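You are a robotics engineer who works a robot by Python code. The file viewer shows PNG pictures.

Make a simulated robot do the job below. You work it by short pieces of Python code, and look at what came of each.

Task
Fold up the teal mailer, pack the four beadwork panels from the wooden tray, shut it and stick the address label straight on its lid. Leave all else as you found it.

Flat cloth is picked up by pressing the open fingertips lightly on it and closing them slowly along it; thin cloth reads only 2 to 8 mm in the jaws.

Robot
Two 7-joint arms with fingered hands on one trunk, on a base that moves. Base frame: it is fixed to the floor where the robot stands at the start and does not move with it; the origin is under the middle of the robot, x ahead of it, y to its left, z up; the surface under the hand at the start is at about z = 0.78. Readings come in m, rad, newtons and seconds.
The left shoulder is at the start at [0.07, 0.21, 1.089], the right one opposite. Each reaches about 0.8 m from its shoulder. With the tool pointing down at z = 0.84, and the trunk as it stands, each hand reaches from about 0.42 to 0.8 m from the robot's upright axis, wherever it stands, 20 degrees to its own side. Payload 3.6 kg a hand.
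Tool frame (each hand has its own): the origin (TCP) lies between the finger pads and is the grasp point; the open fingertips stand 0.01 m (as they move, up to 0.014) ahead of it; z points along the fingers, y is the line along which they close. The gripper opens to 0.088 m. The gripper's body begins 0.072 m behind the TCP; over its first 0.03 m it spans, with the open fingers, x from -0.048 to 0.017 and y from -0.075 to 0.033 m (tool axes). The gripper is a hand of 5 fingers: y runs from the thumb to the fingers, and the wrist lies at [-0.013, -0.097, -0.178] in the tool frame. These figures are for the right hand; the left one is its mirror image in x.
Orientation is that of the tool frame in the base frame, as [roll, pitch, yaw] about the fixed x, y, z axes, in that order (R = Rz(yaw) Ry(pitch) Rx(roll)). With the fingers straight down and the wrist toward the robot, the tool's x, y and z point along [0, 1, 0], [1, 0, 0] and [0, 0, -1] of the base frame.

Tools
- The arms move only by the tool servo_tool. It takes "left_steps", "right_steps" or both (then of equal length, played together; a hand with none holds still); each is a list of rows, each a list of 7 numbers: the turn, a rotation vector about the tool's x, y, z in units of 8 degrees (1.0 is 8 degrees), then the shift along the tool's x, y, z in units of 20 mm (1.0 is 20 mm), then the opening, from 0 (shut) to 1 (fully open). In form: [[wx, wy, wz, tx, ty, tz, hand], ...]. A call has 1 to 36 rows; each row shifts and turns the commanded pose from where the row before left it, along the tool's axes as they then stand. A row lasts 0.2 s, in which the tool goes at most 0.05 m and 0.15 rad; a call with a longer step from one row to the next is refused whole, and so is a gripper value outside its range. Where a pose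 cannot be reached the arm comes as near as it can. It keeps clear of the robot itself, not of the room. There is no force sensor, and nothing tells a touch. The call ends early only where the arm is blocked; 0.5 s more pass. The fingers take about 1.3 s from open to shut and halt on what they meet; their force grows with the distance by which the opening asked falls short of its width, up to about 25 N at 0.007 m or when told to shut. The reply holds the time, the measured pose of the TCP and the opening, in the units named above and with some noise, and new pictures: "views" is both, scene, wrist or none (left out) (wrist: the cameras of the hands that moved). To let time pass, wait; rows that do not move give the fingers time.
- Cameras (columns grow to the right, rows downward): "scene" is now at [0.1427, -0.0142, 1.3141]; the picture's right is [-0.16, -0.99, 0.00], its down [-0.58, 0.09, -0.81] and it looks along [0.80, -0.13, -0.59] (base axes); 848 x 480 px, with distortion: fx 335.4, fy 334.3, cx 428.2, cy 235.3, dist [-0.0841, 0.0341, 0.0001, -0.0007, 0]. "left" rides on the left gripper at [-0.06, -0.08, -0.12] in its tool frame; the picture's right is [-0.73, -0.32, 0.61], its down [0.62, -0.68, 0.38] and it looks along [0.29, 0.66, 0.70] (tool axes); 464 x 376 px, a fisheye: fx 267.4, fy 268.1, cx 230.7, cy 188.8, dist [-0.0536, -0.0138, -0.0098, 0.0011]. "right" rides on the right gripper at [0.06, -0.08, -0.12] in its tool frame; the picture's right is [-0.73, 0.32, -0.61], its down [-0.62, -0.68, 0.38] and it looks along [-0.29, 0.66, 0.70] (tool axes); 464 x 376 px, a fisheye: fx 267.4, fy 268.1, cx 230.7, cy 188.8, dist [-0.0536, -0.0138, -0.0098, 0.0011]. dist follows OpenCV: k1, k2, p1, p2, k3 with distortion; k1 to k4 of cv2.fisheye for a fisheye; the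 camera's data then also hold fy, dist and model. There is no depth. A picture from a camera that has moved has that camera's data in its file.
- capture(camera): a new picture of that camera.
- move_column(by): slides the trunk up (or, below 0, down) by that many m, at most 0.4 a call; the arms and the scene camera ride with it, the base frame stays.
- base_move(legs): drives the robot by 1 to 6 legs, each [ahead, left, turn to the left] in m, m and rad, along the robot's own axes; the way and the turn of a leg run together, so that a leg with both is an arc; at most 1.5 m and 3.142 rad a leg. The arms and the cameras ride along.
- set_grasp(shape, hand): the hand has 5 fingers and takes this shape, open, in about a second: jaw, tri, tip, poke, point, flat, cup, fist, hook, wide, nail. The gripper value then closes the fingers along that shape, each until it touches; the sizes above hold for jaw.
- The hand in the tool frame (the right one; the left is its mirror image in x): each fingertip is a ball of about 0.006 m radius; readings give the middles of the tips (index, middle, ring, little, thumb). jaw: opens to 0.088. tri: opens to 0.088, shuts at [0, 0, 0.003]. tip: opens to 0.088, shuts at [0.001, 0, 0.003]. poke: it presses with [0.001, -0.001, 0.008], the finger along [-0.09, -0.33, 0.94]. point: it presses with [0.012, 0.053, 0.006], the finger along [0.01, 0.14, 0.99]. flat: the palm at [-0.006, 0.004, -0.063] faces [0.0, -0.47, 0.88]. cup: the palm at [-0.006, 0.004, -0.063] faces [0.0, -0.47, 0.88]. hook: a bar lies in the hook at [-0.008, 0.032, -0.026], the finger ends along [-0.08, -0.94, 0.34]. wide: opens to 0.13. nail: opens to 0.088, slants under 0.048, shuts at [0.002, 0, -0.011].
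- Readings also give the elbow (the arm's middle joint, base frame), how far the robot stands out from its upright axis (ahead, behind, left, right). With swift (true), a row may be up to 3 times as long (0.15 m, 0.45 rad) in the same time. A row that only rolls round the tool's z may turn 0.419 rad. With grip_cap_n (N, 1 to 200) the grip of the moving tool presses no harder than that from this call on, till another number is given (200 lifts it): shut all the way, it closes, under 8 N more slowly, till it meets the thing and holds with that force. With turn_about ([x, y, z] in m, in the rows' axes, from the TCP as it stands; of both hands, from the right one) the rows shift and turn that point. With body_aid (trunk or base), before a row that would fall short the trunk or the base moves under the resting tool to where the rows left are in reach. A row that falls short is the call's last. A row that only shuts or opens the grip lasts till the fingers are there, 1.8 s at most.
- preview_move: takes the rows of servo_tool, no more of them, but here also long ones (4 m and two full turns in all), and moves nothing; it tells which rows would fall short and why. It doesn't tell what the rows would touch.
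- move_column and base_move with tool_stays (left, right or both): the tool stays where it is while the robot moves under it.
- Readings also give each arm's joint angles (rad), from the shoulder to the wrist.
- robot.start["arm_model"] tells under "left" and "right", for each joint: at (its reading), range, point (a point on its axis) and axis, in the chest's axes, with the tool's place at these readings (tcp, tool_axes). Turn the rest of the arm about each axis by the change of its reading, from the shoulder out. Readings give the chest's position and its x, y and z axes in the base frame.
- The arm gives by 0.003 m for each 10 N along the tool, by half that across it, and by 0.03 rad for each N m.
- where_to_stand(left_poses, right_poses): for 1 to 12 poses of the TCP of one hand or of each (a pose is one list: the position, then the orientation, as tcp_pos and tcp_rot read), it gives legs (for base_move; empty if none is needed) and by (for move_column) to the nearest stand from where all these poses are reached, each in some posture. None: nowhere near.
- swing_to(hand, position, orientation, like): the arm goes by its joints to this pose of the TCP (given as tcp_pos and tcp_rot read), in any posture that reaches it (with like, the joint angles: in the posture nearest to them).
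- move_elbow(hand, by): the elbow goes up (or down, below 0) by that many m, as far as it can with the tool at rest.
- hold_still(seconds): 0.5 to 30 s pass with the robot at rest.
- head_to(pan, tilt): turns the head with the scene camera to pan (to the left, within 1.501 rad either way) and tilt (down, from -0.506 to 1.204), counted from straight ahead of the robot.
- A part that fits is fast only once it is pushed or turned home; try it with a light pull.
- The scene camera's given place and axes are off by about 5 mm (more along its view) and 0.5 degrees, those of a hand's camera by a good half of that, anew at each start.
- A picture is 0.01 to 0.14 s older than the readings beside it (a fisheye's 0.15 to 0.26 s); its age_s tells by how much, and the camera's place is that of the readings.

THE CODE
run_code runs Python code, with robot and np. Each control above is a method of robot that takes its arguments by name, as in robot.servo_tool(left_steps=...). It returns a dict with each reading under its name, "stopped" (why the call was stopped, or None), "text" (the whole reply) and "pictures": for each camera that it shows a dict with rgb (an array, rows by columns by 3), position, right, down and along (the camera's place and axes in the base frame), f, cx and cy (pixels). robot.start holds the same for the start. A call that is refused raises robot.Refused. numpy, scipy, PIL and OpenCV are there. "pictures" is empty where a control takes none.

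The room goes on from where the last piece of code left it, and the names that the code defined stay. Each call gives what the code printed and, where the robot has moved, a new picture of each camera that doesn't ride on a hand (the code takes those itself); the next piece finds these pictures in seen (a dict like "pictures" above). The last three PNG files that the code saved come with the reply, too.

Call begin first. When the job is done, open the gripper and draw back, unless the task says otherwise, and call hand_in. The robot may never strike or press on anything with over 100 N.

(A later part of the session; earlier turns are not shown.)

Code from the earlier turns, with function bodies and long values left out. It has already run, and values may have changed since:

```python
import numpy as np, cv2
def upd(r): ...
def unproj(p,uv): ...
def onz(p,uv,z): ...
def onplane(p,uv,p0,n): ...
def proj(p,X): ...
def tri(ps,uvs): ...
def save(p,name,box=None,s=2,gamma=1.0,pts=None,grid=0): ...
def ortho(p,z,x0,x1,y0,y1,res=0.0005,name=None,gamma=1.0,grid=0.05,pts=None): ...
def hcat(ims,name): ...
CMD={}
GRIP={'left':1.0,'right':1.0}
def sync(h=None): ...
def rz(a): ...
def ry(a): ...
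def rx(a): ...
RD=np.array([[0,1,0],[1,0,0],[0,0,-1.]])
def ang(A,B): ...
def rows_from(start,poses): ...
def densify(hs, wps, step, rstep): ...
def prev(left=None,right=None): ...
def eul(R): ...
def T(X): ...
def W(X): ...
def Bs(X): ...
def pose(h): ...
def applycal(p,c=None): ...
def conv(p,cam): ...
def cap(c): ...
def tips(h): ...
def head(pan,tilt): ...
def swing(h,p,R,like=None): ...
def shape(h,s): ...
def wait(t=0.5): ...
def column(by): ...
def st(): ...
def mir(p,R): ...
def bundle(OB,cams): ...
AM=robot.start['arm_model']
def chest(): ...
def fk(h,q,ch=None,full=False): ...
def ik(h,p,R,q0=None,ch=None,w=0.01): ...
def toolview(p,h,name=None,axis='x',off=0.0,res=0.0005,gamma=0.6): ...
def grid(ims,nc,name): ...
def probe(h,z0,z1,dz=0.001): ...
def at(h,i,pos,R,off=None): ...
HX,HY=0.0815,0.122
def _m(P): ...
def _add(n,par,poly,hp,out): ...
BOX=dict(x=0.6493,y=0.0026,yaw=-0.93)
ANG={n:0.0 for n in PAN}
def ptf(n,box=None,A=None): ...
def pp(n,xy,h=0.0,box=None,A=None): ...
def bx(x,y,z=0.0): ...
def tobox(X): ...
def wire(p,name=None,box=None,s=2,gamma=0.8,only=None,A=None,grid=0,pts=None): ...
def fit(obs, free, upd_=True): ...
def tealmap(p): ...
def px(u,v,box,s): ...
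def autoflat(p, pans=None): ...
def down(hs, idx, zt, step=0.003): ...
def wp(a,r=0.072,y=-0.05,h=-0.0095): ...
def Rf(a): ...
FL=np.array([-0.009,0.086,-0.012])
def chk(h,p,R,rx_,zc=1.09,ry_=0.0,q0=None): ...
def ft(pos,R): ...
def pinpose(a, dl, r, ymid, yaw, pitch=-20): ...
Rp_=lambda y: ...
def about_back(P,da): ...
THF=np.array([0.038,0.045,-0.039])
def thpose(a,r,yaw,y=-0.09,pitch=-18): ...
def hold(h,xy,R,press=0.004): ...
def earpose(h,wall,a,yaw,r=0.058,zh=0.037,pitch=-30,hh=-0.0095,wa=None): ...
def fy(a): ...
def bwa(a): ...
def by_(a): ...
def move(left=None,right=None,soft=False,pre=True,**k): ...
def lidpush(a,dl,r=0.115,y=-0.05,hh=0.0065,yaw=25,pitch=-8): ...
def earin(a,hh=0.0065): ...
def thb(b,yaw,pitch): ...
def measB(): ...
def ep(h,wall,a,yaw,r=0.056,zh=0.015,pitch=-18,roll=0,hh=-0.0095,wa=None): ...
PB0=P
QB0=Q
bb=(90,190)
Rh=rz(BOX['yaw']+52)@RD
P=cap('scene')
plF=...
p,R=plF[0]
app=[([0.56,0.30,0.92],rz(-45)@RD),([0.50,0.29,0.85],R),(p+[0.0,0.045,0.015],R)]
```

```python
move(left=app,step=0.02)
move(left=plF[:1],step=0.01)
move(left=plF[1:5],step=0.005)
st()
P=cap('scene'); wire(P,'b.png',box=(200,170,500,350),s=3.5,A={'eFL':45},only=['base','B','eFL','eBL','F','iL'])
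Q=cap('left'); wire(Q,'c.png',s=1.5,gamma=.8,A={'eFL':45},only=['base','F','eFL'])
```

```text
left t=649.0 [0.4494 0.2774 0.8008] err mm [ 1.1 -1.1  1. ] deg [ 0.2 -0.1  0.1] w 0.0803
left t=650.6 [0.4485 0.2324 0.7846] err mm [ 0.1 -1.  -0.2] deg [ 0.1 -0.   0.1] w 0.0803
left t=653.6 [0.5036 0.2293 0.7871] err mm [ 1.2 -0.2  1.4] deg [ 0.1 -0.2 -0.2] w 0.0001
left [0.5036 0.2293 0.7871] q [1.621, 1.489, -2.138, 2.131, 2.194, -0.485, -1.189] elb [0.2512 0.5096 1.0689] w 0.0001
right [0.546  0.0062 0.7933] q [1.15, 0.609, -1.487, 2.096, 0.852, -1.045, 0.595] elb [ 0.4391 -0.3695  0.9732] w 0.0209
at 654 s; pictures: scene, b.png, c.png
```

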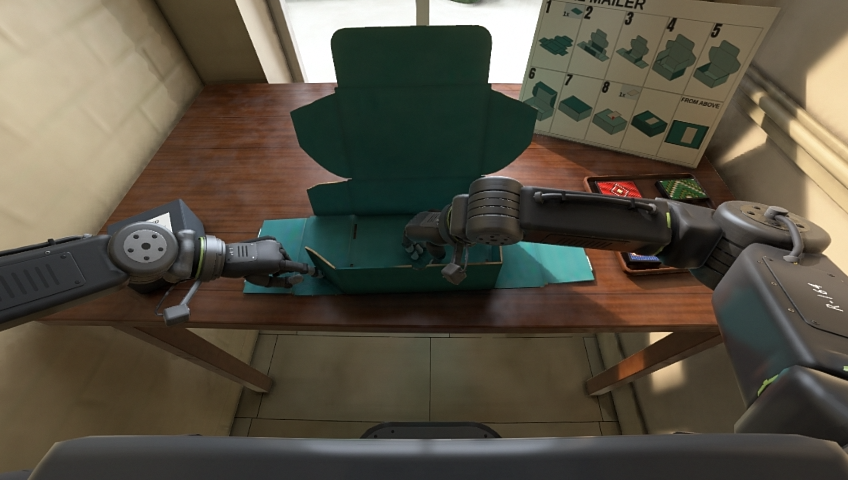

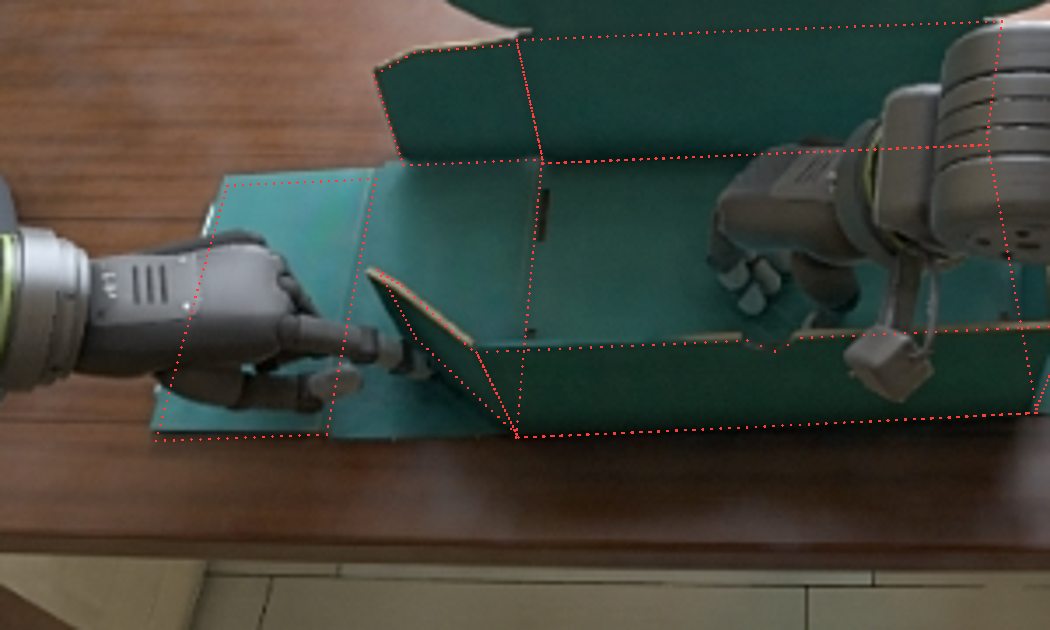

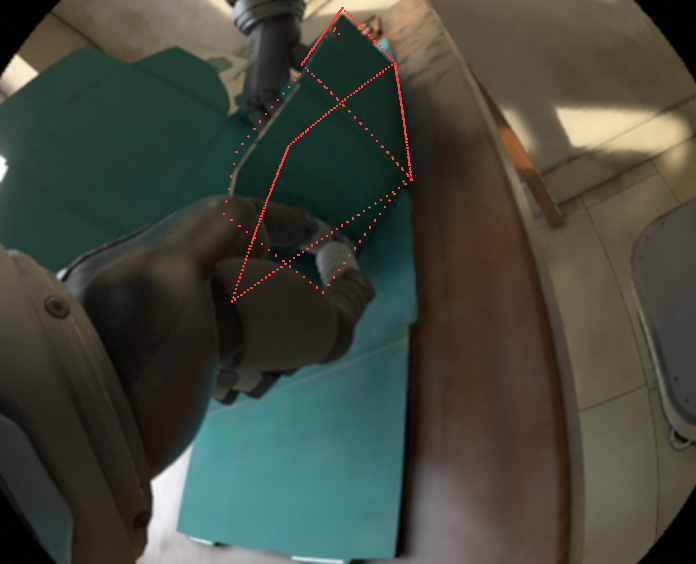

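```python
BOX['yaw']=2.1; BOX['x']+=0.001
plF=[ep('left','F',a,y,pitch=-12) for a,y in[(60,72),(75,72),(90,72),(105,74),(118,76),(130,78)]]
move(left=plF,step=0.005)
P=cap('scene'); i1=wire(P,None,box=(270,170,470,320),s=3.5,A={'eFL':125},only=['base','B','eFL','eBL','F','iL'])
move(left=plF[-2::-1],step=0.01)
wait(0.7); st()
P=cap('scene'); i2=wire(P,None,box=(270,170,470,320),s=3.5,A={'eFL':85},only=['base','B','eFL','eBL','F','iL'])
hcat([i1,i2],'b.png')
```

```text
left t=658.0 [0.5308 0.1585 0.7884] err mm [1.  1.9 0.6] deg [-0.3  0.1  0.4] w 0.0001
left t=660.8 [0.5172 0.2206 0.7885] err mm [ 0.5 -0.2  0.8] deg [-0.3  0.1 -0.1] w 0.0001
left [0.5173 0.2201 0.7888] q [1.571, 1.422, -2.056, 2.103, 2.126, -0.503, -1.079] elb [0.2697 0.5051 1.0656] w 0.0001
right [0.5458 0.0063 0.7919] q [1.152, 0.609, -1.487, 2.096, 0.855, -1.049, 0.593] elb [ 0.439  -0.3684  0.9723] w 0.0216
at 661 s; pictures: scene, b.png
```

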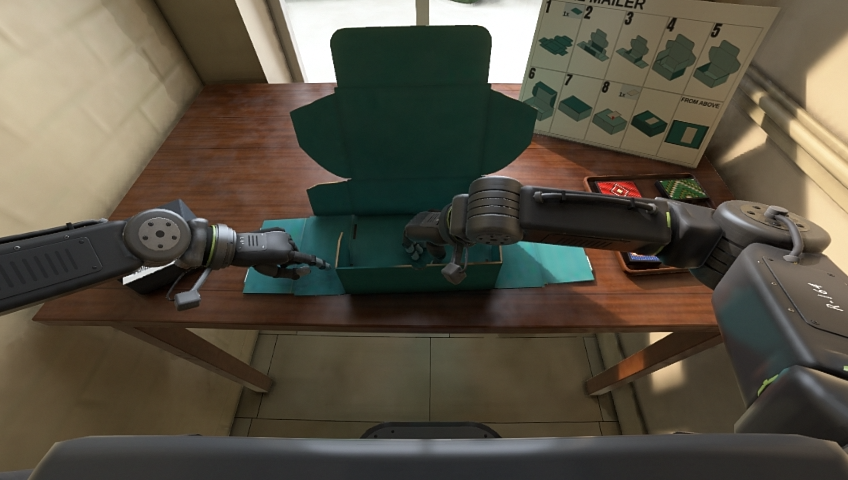

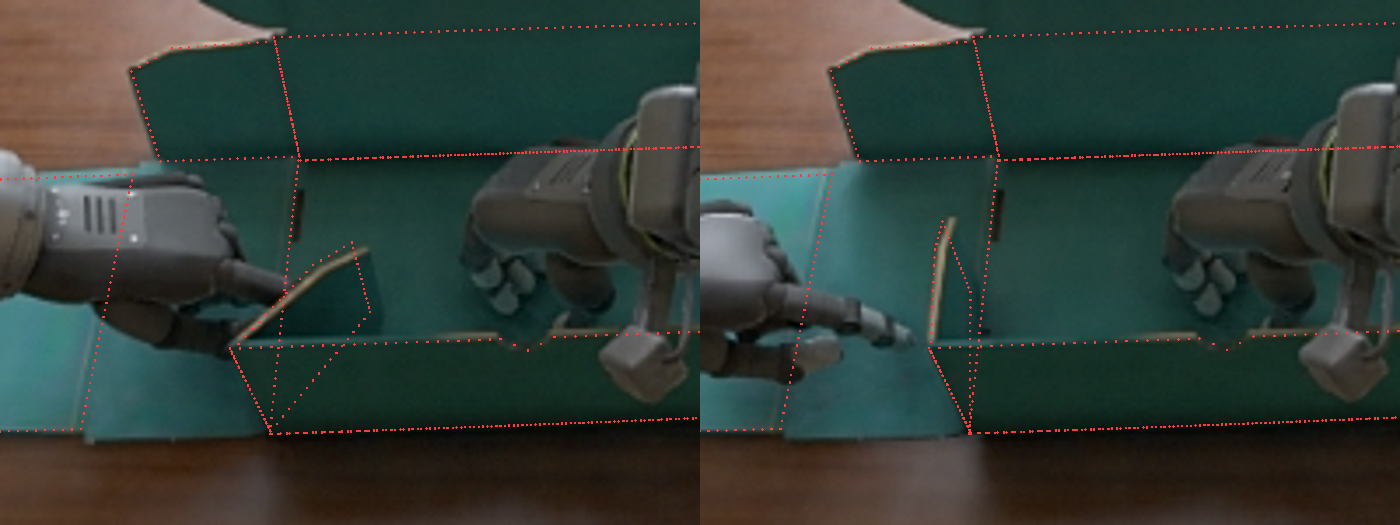

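```python
ANG['eFL']=87; ANG['B']=80
plB=[ep('left','B',a,y,roll=3,pitch=-12) for a,y in[(-15,82),(0,84),(15,85),(30,85),(45,82),(60,78),(75,75),(90,72),(105,70),(118,68),(131,67)]]
p,R=plB[0]; p0,R0=CMD['left']
app=[(p0+[0,0.03,0.03],R0),(p+[-0.04,0.055,0.04],R),(p+[0.01,0.05,0.03],R),(p+[0.005,0.015,0.005],R),(p,R)]
for a in app: print(tobox(a[0]+a[1]@np.array([-0.011,0.053,0])), a[0]+a[1]@np.array([-0.06,-0.08,-0.12]))
move(left=app,step=0.015)
move(left=plB[1:5],step=0.005)
st()
P=cap('scene'); wire(P,'b.png',box=(200,140,500,320),s=3.5,A={'eBL':45},only=['base','B','eFL','eBL','F','iL'])
Q=cap('left'); wire(Q,'c.png',s=1.5,gamma=.8,A={'eBL':45},only=['base','B','eBL'])
```

```text
[-0.0369  0.1872  0.0458] [0.4249 0.3271 0.9185]
[0.0695 0.2291 0.0507] [0.5597 0.3897 0.9257]
[0.1192 0.2222 0.0407] [0.6097 0.3847 0.9157]
[0.113  0.1874 0.0157] [0.6047 0.3497 0.8907]
[0.1074 0.1726 0.0107] [0.5997 0.3347 0.8857]
left t=666.3 [0.672  0.2409 0.7821] err mm [ 1.2 -1.1  0. ] deg [-0.1 -0.2  0.2] w 0.0001
left t=669.5 [0.6148 0.236  0.792 ] err mm [-0.5  1.4  0.1] deg [-0.2  0.  -0.1] w 0.0001
left [0.6148 0.236  0.792 ] q [1.403, 1.115, -1.768, 1.569, 2.423, -0.895, -1.388] elb [0.3561 0.4716 1.0456] w 0.0001
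right [0.5447 0.0048 0.7925] q [1.154, 0.609, -1.487, 2.098, 0.855, -1.051, 0.595] elb [ 0.4392 -0.3692  0.9735] w 0.0228
at 669 s; pictures: scene, b.png, c.png
```

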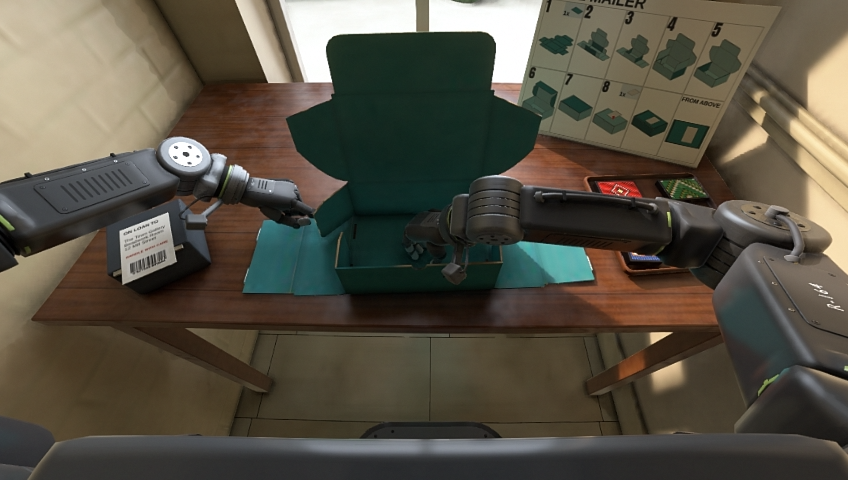

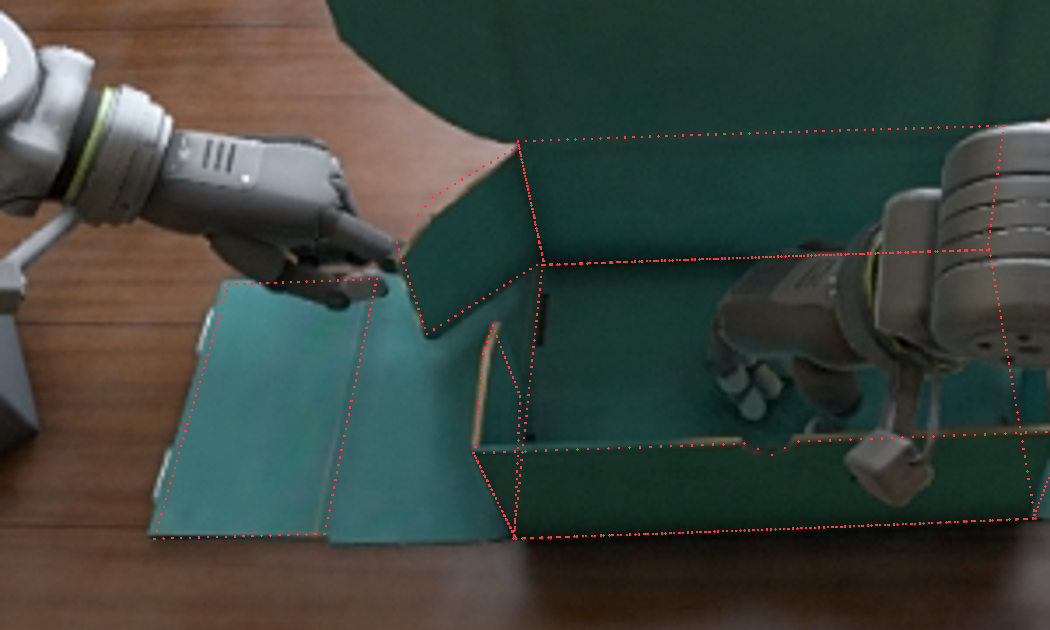

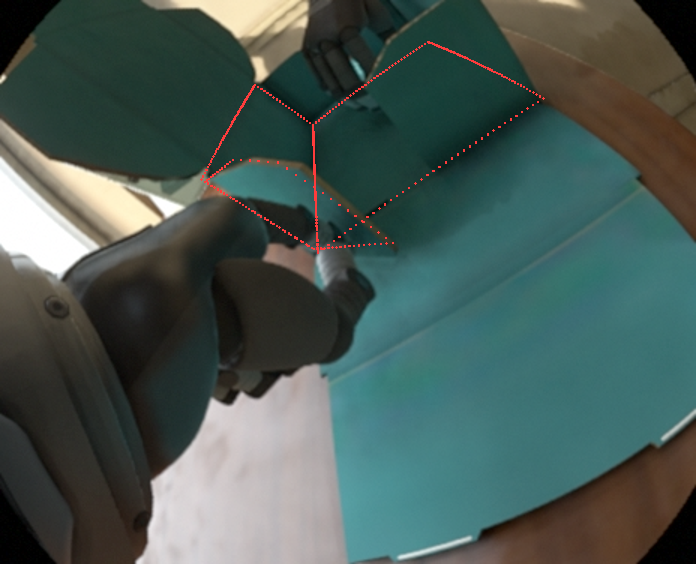

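```python
plB=[ep('left','B',a,y,roll=3,pitch=-12,zh=0.011) for a,y in[(60,78),(75,75),(90,72),(105,70),(118,68),(130,67)]]
move(left=plB,step=0.005)
P=cap('scene'); i1=wire(P,None,box=(270,160,470,310),s=3.5,A={'eBL':128},only=['base','B','eFL','eBL','F','iL'])
move(left=plB[-2::-1],step=0.01)
wait(0.7); st()
P=cap('scene'); i2=wire(P,None,box=(270,160,470,310),s=3.5,A={'eBL':87},only=['base','B','eFL','eBL','F','iL'])
hcat([i1,i2],'b.png')
Q=cap('left'); wire(Q,'c.png',s=1.5,gamma=.8,A={'eBL':87},only=['base','B','eBL','eFL'])
```

```text
left t=674.5 [0.5875 0.1583 0.7899] err mm [-0.2  0.6 -0.9] deg [-0.  -0.2 -0.1] w 0.0001
left t=677.6 [0.6012 0.2234 0.7903] err mm [ 0.7 -0.7  0.5] deg [-0.2 -0.2 -0.1] w 0.0001
left [0.6003 0.225  0.7901] q [1.347, 1.164, -1.731, 1.684, 2.344, -0.782, -1.288] elb [0.3405 0.4793 1.0482] w 0.0001
right [0.5443 0.0064 0.7926] q [1.141, 0.611, -1.492, 2.094, 0.838, -1.037, 0.595] elb [ 0.4392 -0.3681  0.9746] w 0.0196
at 678 s; pictures: scene, b.png, c.png
```

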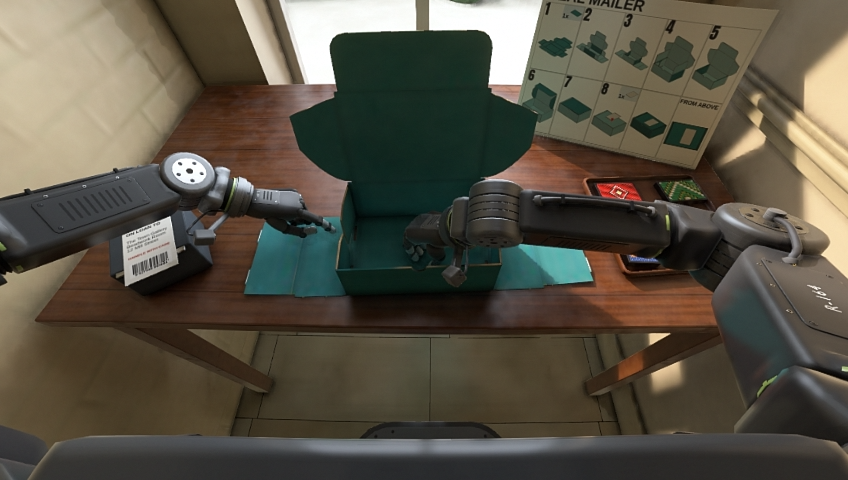

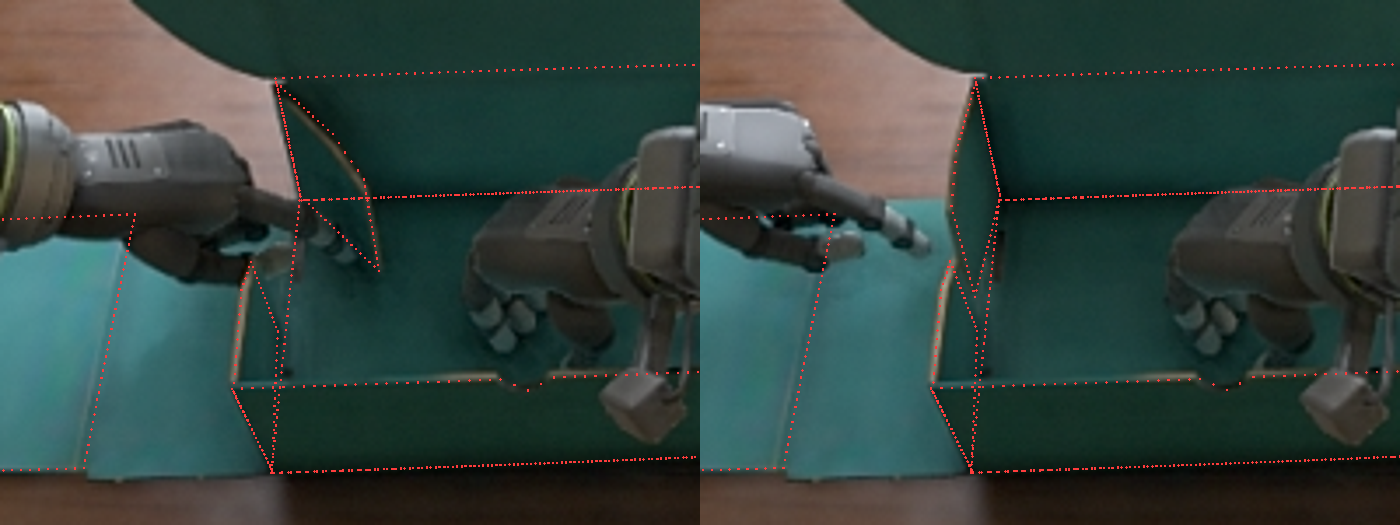

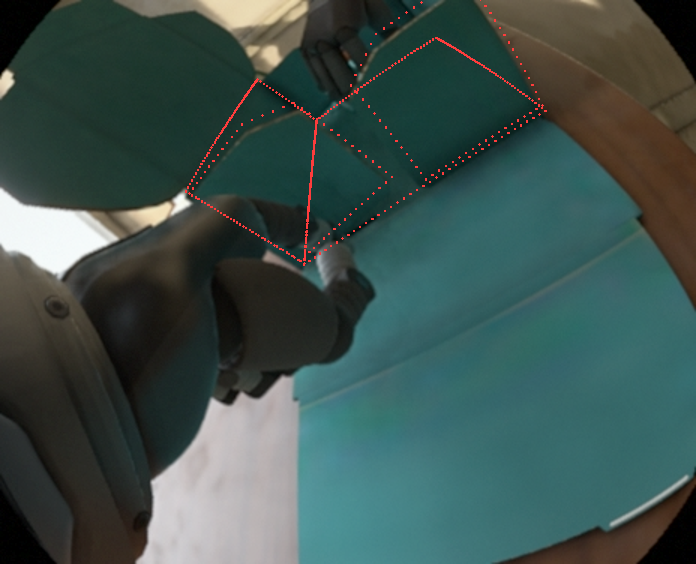

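```python
ANG['eBL']=84
p,R=CMD['left']; move(left=[(p+[-0.01,0.02,0.03],R),(p+[-0.04,0.02,0.13],R)],step=0.02)
p,R=CMD['right']; move(right=[(p+[0,0,0.012],R),(p+[0,0,0.13],R),([0.55,-0.26,0.93],rz(55)@RD)],step=0.02)
shape('left','tri'); shape('right','flat'); GRIP['right']=0.0
print(FL,THF); st()
P=cap('scene'); autoflat(P,['iL','iR']); wire(P,'b.png',box=(200,10,700,410),s=2)
```

```text
left t=680.7 [0.5597 0.2432 0.9198] err mm [-0.9 -0.9 -0. ] deg [-0.2 -0.2 -0.2] w 0.0001
right t=685.5 [ 0.5525 -0.2611  0.9305] err mm [ 2.5 -1.1  0.5] deg [0.2 0.2 0.1] w 0.0209
left tri [[-0.0072, 0.049, 0.002], [0.0086, 0.0411, 0.0042], [0.021, -0.0071, -0.0468], [0.0297, -0.0071, -0.0534], [-0.0022, -0.0439, 0.0022]]
right flat [[0.0088, 0.0766, -0.0167], [-0.0079, 0.0842, -0.0103], [-0.0274, 0.076, -0.0144], [-0.0469, 0.0599, -0.0266], [0.0391, 0.0436, -0.0384]]
[-0.009  0.086 -0.012] [ 0.038  0.045 -0.039]
left [0.5602 0.2432 0.9188] q [1.602, 1.386, -1.651, 1.929, 2.279, -1.0, -1.005] elb [0.2838 0.5023 1.0855] w 0.0877
right [ 0.5527 -0.2609  0.9306] q [1.299, 1.419, -1.204, 2.136, 1.77, -1.051, -0.297] elb [ 0.2648 -0.5146  1.0782] w 0.0807
{'x': 0.5682875259459811, 'y': 0.014198697209856623, 'yaw': 1.9652742839226085} 35 0.5617387881490733
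at 687 s; pictures: scene, b.png
```

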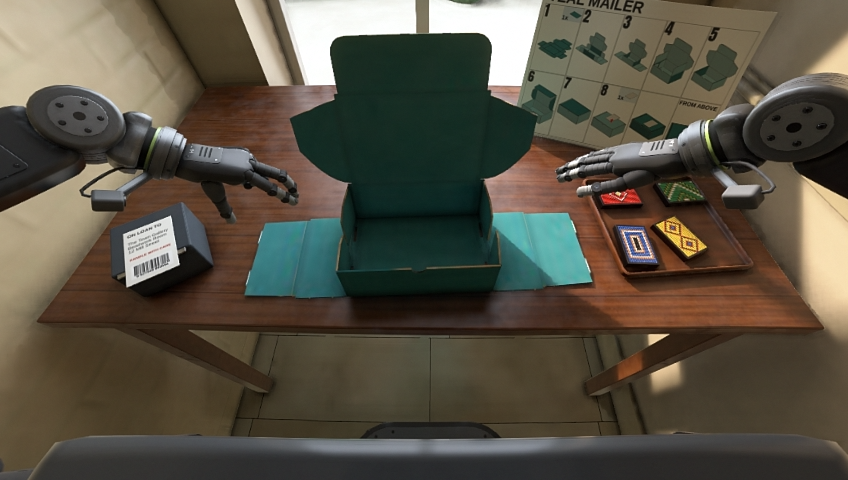

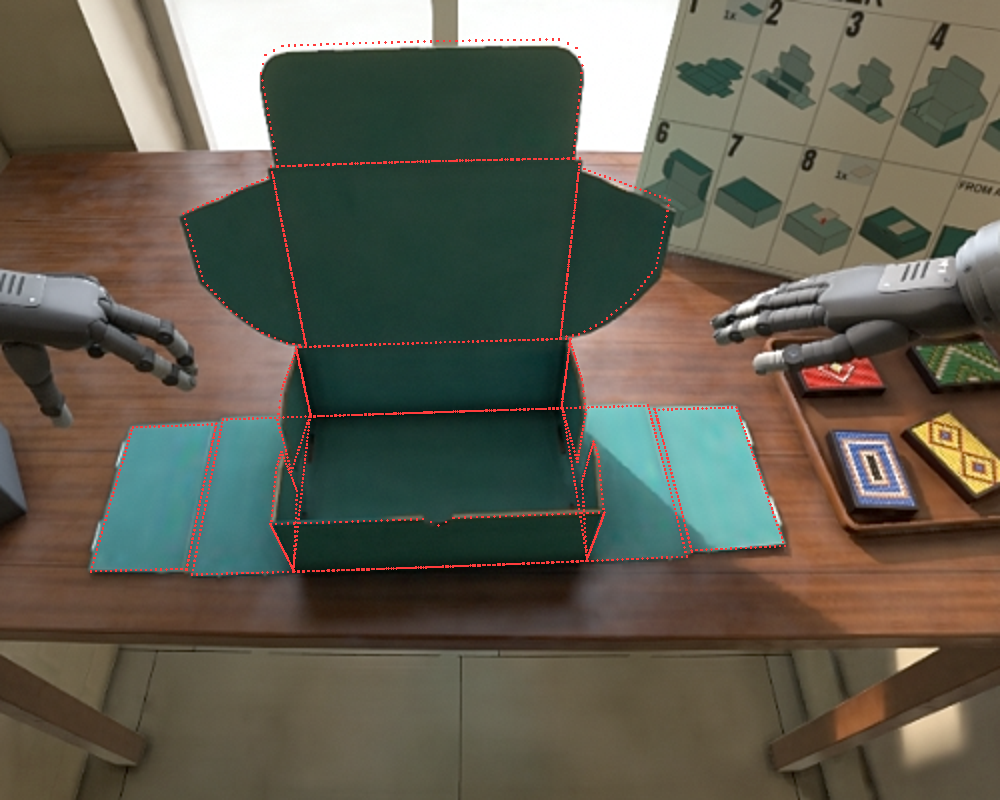

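```python
Rp=rz(BOX['yaw'])@RD
pf=pp('F',(-HX-0.058,-0.045),-0.0015)
move(left=[([0.55,0.10,0.93],rz(-35)@RD,0.6),(pf+[0.02,0.02,0.085],Rp,0.4),(pf+[0,0,0.05],Rp,0.4),(pf,Rp,0.4)],step=0.02)
st(); print(tobox(tips('left')))
Q=cap('left'); wire(Q,'c.png',s=1.5,gamma=.8,only=['base','F','eFR'])
```

```text
left t=692.8 [ 0.4853 -0.034   0.839 ] err mm [-0.5 -0.3 -2. ] deg [ 0.2 -0.1 -0.2] w 0.0346
left [ 0.4853 -0.034   0.839 ] q [2.047, -0.014, -2.143, 2.276, 1.066, -1.286, 2.443] elb [0.4767 0.1786 1.2106] w 0.0346
right [ 0.5528 -0.2628  0.9308] q [1.306, 1.417, -1.199, 2.136, 1.773, -1.059, -0.291] elb [ 0.2659 -0.5137  1.0734] w 0.0
[[-0.0613 -0.0518  0.0524]
 [-0.0612 -0.0377  0.053 ]
 [-0.0906 -0.0247  0.1018]
 [-0.0917 -0.0151  0.1081]
 [-0.1098 -0.0455  0.0526]]
at 693 s; pictures: scene, c.png
```

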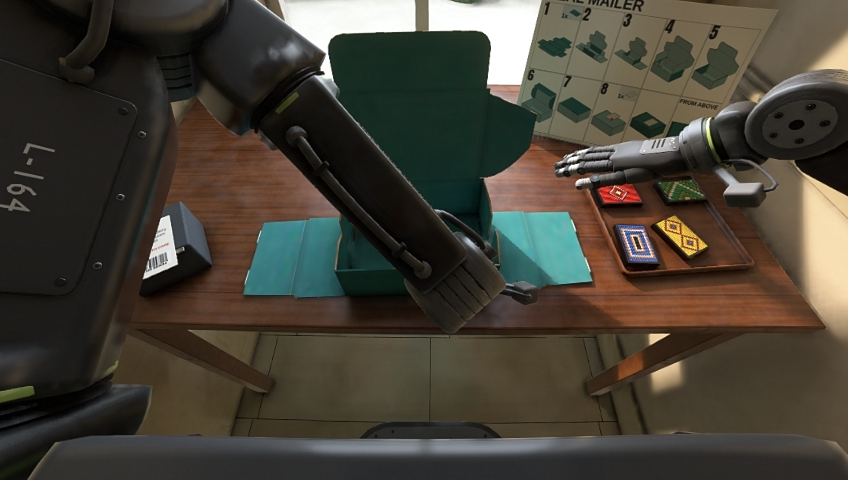

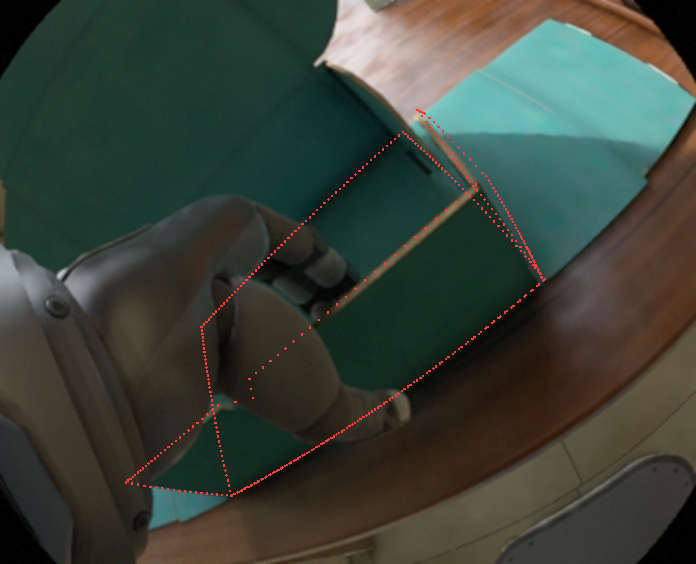

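```python
print(np.array(AM['left']['range']).T)
move(left=[(CMD['left'][0],Rp,0.0)],grip_cap_n=10); wait(0.5)
PIN0=CMD['left']
def tilt(pr,pit,rol,side=1):
    # pivot about back corner on 'side' (+1 left); raises front by pit and the other side by rol
    c=bx(0.083,side*0.122,-0.003); Rb=rz(BOX['yaw'])
    T=Rb@rx(-side*rol)@ry(pit)@Rb.T
    return (c+T@(pr[0]-c),T@pr[1])
print(tilt(PIN0,8,4)[0]-PIN0[0])
move(left=[tilt(PIN0,2,1),tilt(PIN0,4,2),tilt(PIN0,6,3),tilt(PIN0,8,4)],step=0.004)
wait(0.5)
Q=cap('left'); wire(Q,'c.png',s=1.5,gamma=.8,only=['base','oR','iR'])
Q2=cap('right'); wire(Q2,'a.png',s=1.5,gamma=.8,only=['base','oR','iR'])
P=cap('scene'); wire(P,'b.png',box=(420,160,660,340),s=4,only=['oR','iR'])
```

```text
[[-1.1519 -0.4014 -2.5656  0.0349 -2.8623 -1.4137 -3.002 ]
 [ 2.9671  2.5656  2.5656  2.5133  2.8623  1.4137  3.002 ]]
left t=694.6 [ 0.4855 -0.034   0.8391] err mm [-0.4 -0.4 -1.9] deg [ 0.1 -0.1 -0.1] w 0.0
[0.0099 0.0066 0.0341]
left t=698.0 [ 0.4957 -0.0284  0.8742] err mm [-0.1 -1.3 -0.9] deg [-0.1 -0.1  0.2] w 0.0
at 698 s; pictures: scene, c.png, a.png, b.png
```

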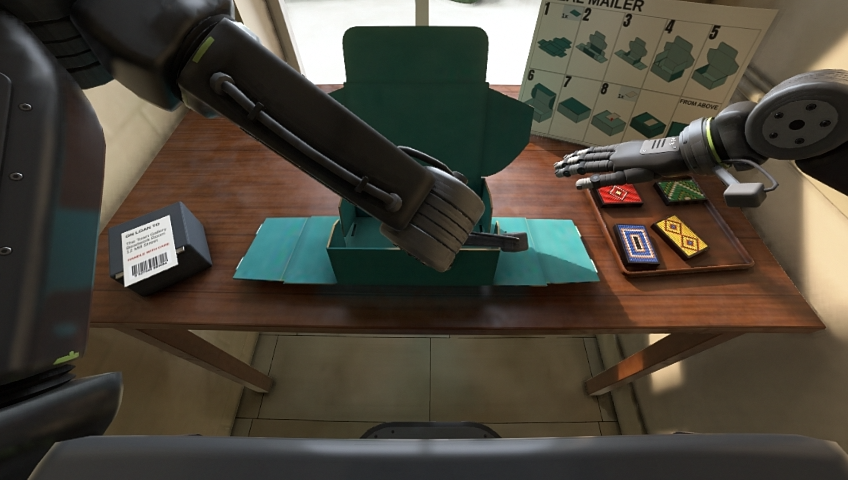

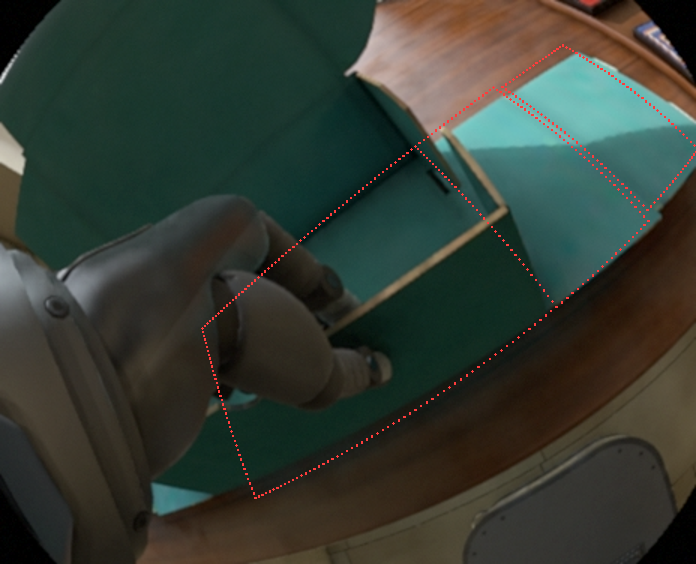

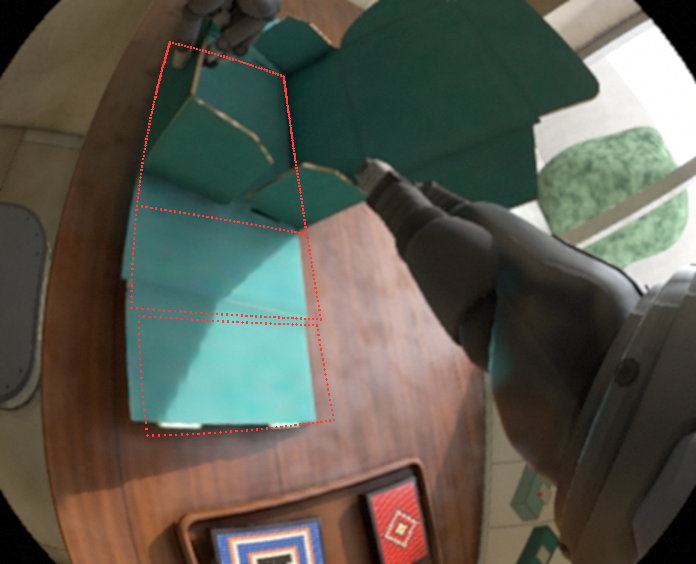

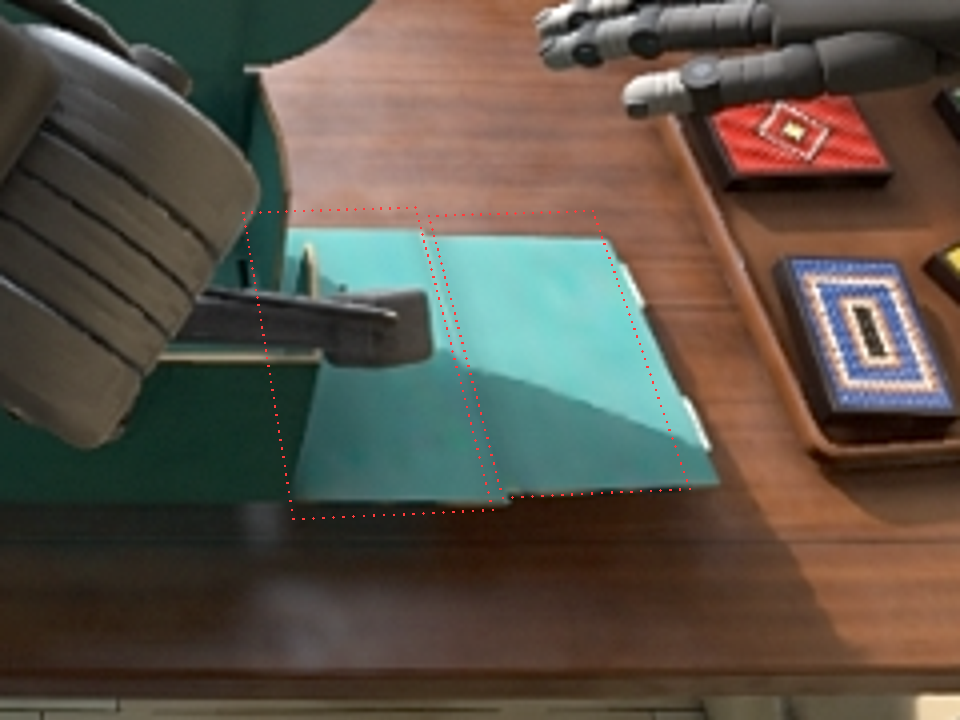

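```python
bb=(420,160)
for n,a,c in[('tip front',(718,484),(131,420)),('tip back',(604,238),(316,421)),('spine front',(510,500),(124,278))]:
    X,e=tri([P,Q2],[px(*a,bb,4),px(*c,(0,0),1.5)]); print(n,X,np.round(e,4))
```

```text
tip front [ 0.4872 -0.2753  0.8176] [0.0002 0.0002]
tip back [ 0.6348 -0.2766  0.7863] [0.0002 0.0002]
spine front [ 0.4824 -0.1894  0.8174] [0.0009 0.0009]
at 698 s; pictures: none, as the robot has not moved
```

```python
Rf_=rz(45)@ry(-8)@RD
app=[ft([0.53,-0.215,0.89],rz(50)@ry(-6)@RD),ft([0.462,-0.22,0.85],Rf_),ft([0.462,-0.215,0.793],Rf_)]
r=prev(right=app+[ft([0.515,-0.195,0.7895],Rf_)])
```

```text
right hand would fall short: row 2, 3 (row 2: joint 4 at its end (1 is at the shoulder); short by 0.04 m and 0.052 rad; another posture of the arm reaches the last pose; with body_aid the robot looks for a place from which the rows are in reach)
right fingertips at the last pose, as now bent (base frame): [[0.447, -0.401, 0.798], [0.464, -0.413, 0.794], [0.466, -0.433, 0.797], [0.457, -0.459, 0.802], [0.405, -0.396, 0.812]]
at 698 s; pictures: scene
```

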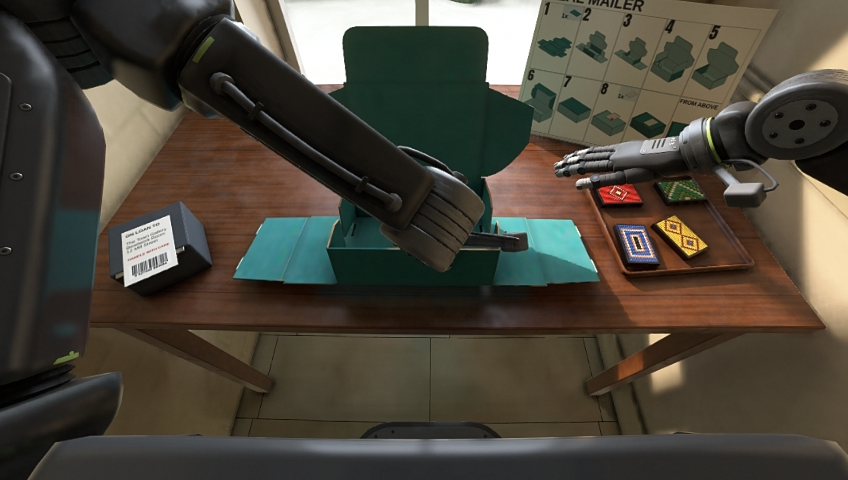

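```python
c0=dict(CMD)
r=upd(robot.base_move(legs=[[-0.06,0,0]],tool_stays='both')); print(r['stopped']); sync(); st(); print(chest())
print(pose('left')[0]-c0['left'][0])
Rf_=rz(52)@ry(-8)@RD
app=[ft([0.53,-0.215,0.89],rz(52)@ry(-6)@RD),ft([0.457,-0.22,0.85],Rf_),ft([0.457,-0.215,0.793],Rf_)]
r=prev(right=app+[ft([0.512,-0.19,0.7895],Rf_)])
```

```text
None
left [ 0.4956 -0.0285  0.8735] q [2.068, 0.209, -2.121, 2.075, 1.248, -1.063, 2.023] elb [0.4141 0.2442 1.2156] w 0.0
right [ 0.5511 -0.2635  0.9318] q [1.316, 1.241, -1.189, 1.901, 1.758, -1.119, -0.358] elb [ 0.2537 -0.4999  1.0644] w 0.0
(array([ 0.0697, -0.0048,  1.0847]), array([[ 0.9999,  0.009 ,  0.003 ],
       [-0.009 ,  0.9999, -0.0014],
       [-0.003 ,  0.0014,  1.    ]]))
[-0.0002 -0.0014 -0.0016]
every row is in reach
right fingertips at the last pose, as now bent (base frame): [[0.443, -0.394, 0.797], [0.461, -0.405, 0.793], [0.465, -0.424, 0.796], [0.459, -0.451, 0.801], [0.4, -0.395, 0.811]]
at 701 s; pictures: scene
```

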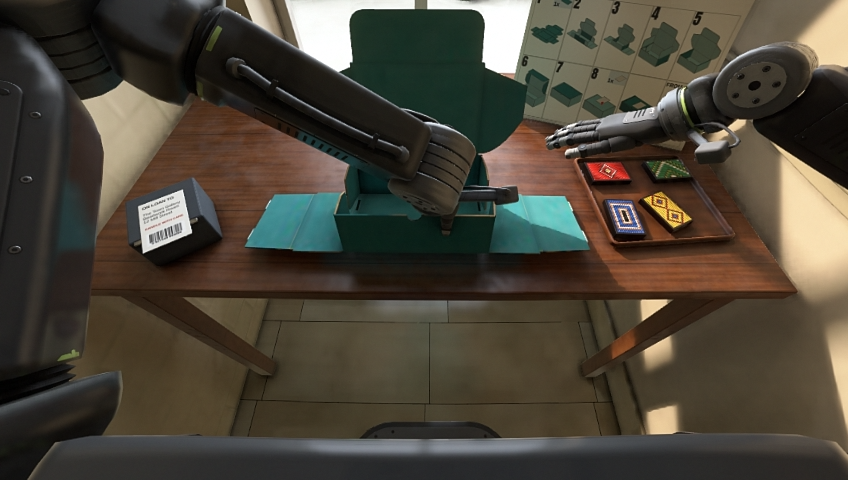

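```python
move(right=app,step=0.02); print(tips('right'))
Q2=cap('right'); i1=save(Q2,None,s=1.5,gamma=.8)
move(right=[ft([0.48,-0.205,0.7895],Rf_),ft([0.508,-0.192,0.7895],Rf_)],step=0.006); print(tips('right'))
Q2=cap('right'); hcat([i1,save(Q2,None,s=1.5,gamma=.8)],'a.png')
P=cap('scene'); wire(P,'b.png',box=(420,140,660,320),s=4,only=['oR','iR'])
```

```text
right t=704.5 [ 0.3982 -0.2727  0.7697] err mm [-0.3  2.5  0.6] deg [-0.   0.  -0.1] w 0.0
[[ 0.437  -0.2047  0.8012]
 [ 0.4586 -0.2105  0.7987]
 [ 0.4686 -0.2271  0.801 ]
 [ 0.469  -0.2562  0.8054]
 [ 0.3972 -0.218   0.8165]]
right t=707.2 [ 0.4496 -0.2504  0.764 ] err mm [ 0.1  1.8 -1.6] deg [-0.   0.1 -0.1] w 0.0
[[ 0.4885 -0.1824  0.7955]
 [ 0.5101 -0.1882  0.793 ]
 [ 0.5188 -0.205   0.7942]
 [ 0.5215 -0.2323  0.8023]
 [ 0.4488 -0.1957  0.8109]]
at 707 s; pictures: scene, a.png, b.png
```

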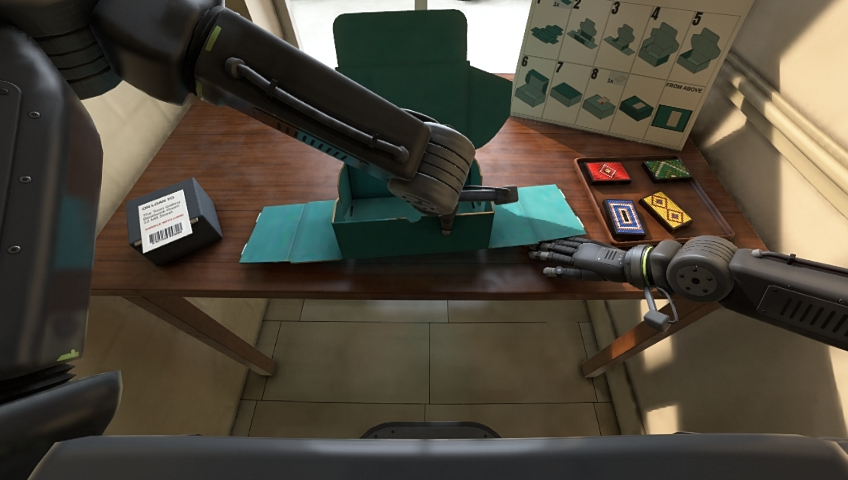

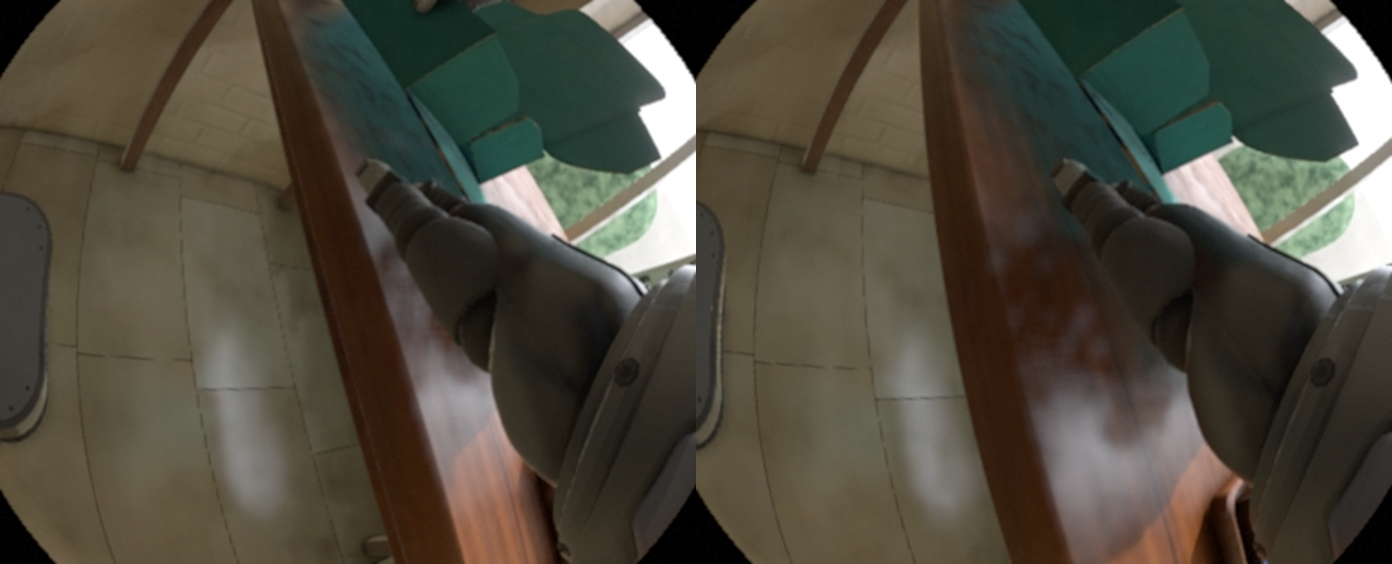

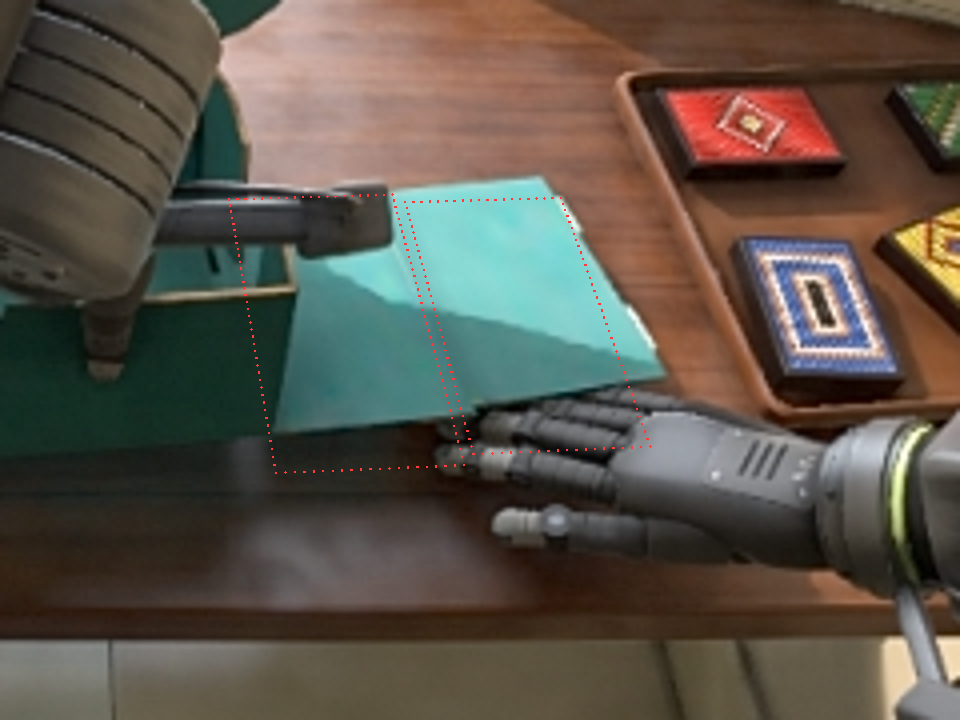

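```python
move(left=[tilt(PIN0,10,6),tilt(PIN0,12,8)],step=0.004); wait(0.5)
P=cap('scene'); save(P,'b.png',box=(420,140,660,320),s=4,gamma=.8)
Q=cap('left'); save(Q,'c.png',s=2,gamma=.8)
```

```text
left t=709.2 [ 0.5026 -0.0193  0.8952] err mm [ 0.9 -0.9 -1.5] deg [-0.   0.  -0.1] w 0.0
at 710 s; pictures: scene, b.png, c.png
```

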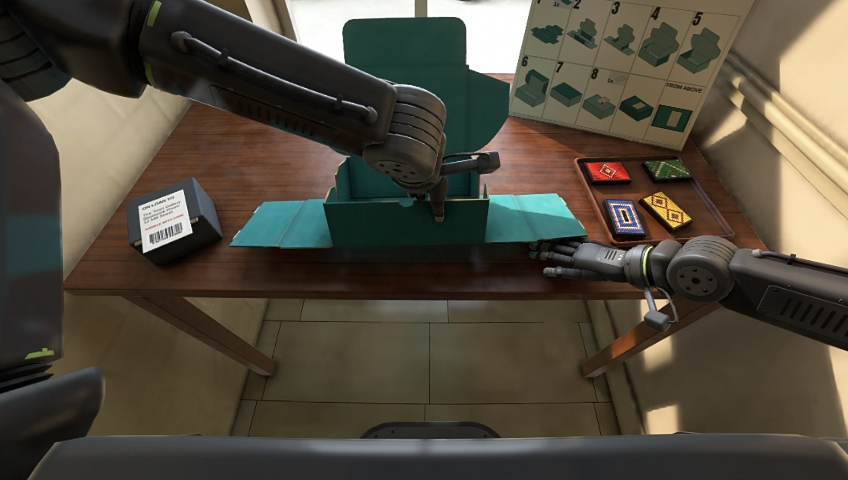

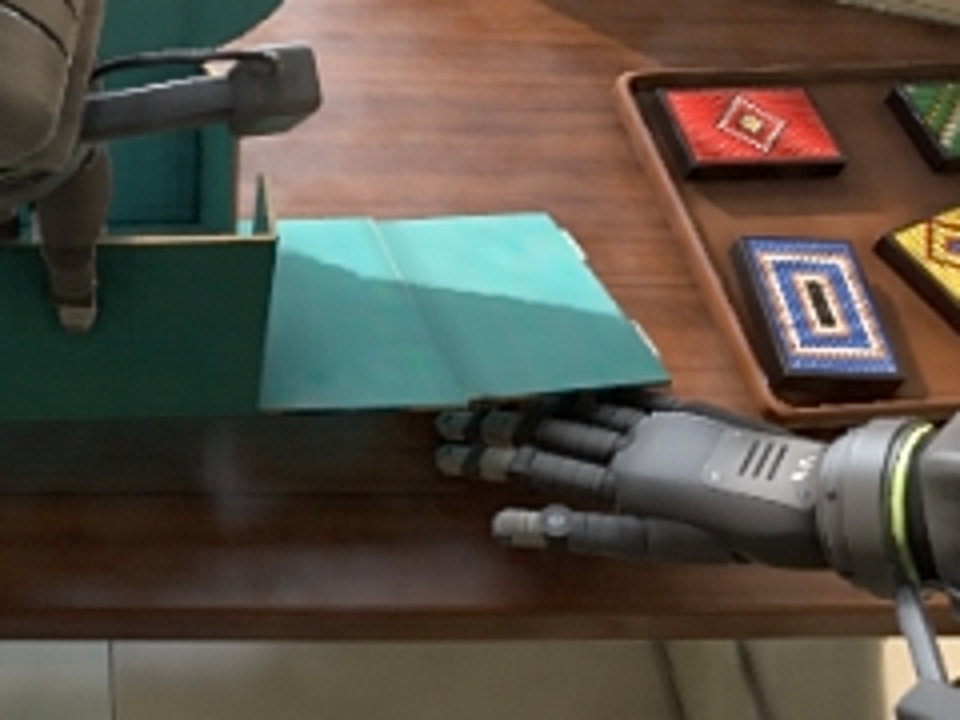

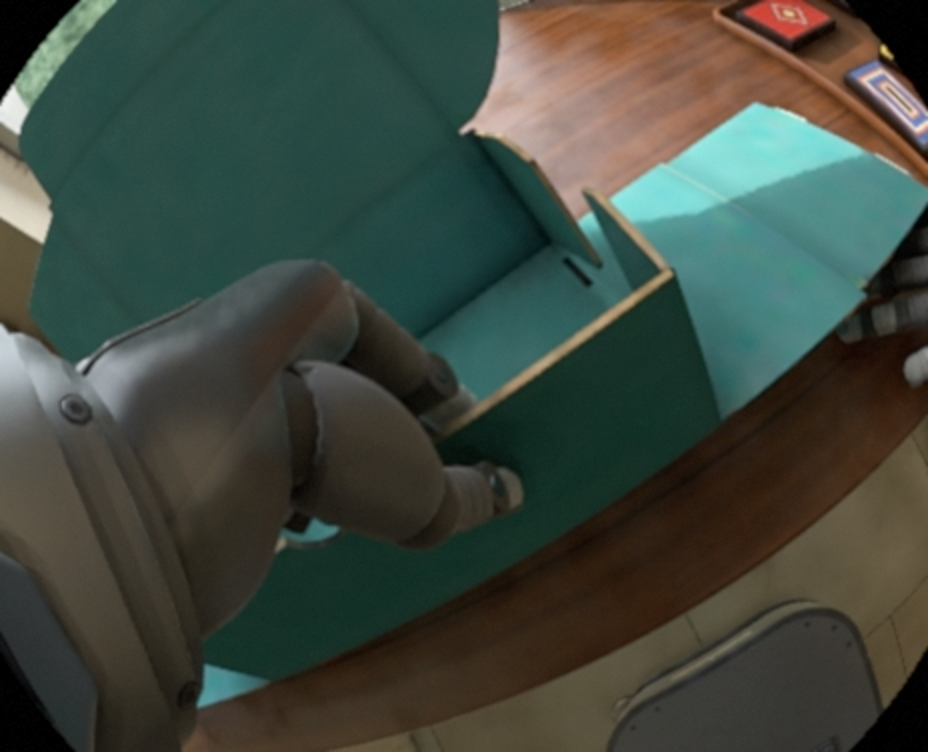

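```python
bb=(420,140)
for n,a,c in[('tip front',(671,382),(930,190)),('tip back',(548,213),(757,102)),('spine front',(469,403),(866,294)),('base front',(261,409),(721,420))]:
    X,e=tri([P,Q],[px(*a,bb,4),px(*c,(0,0),2)]); print(n,X,np.round(e,4))
print(tips('right'))
```

```text
tip front [ 0.4994 -0.2692  0.8388] [0.0002 0.0002]
tip back [ 0.6377 -0.2642  0.7895] [0.0003 0.0003]
spine front [ 0.4871 -0.1796  0.8417] [0.0008 0.0008]
base front [ 0.4853 -0.0938  0.8423] [0.0015 0.0015]
[[ 0.4884 -0.1824  0.7955]
 [ 0.51   -0.1882  0.793 ]
 [ 0.5201 -0.2047  0.7962]
 [ 0.5221 -0.2326  0.8027]
 [ 0.4487 -0.1957  0.8109]]
at 710 s; pictures: none, as the robot has not moved
```

```python
Rf_=rz(36)@ry(-10)@RD
move(right=[ft([0.512,-0.185,0.7895],Rf_),ft([0.53,-0.18,0.789],Rf_)],step=0.006)
P=cap('scene'); i1=save(P,None,box=(420,140,660,320),s=3,gamma=.8)
move(left=[tilt(PIN0,8,4),tilt(PIN0,4,2),(PIN0[0],PIN0[1])],step=0.004); wait(0.5)
P=cap('scene'); hcat([i1,wire(P,None,box=(420,140,660,320),s=3,only=['base','F','oR','iR'],A={'oR':15})],'b.png')
Q=cap('left'); wire(Q,'c.png',s=2,gamma=.8,only=['base','F','oR','iR'],A={'oR':15})
```

```text
right t=711.9 [ 0.4577 -0.2195  0.7616] err mm [-0.2  1.8 -0.6] deg [0.3 0.2 0.2] w 0.0
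left t=715.9 [ 0.4861 -0.0345  0.8421] err mm [ 0.2 -0.8  1.1] deg [-0.3 -0.  -0. ] w 0.0
at 716 s; pictures: scene, b.png, c.png
```

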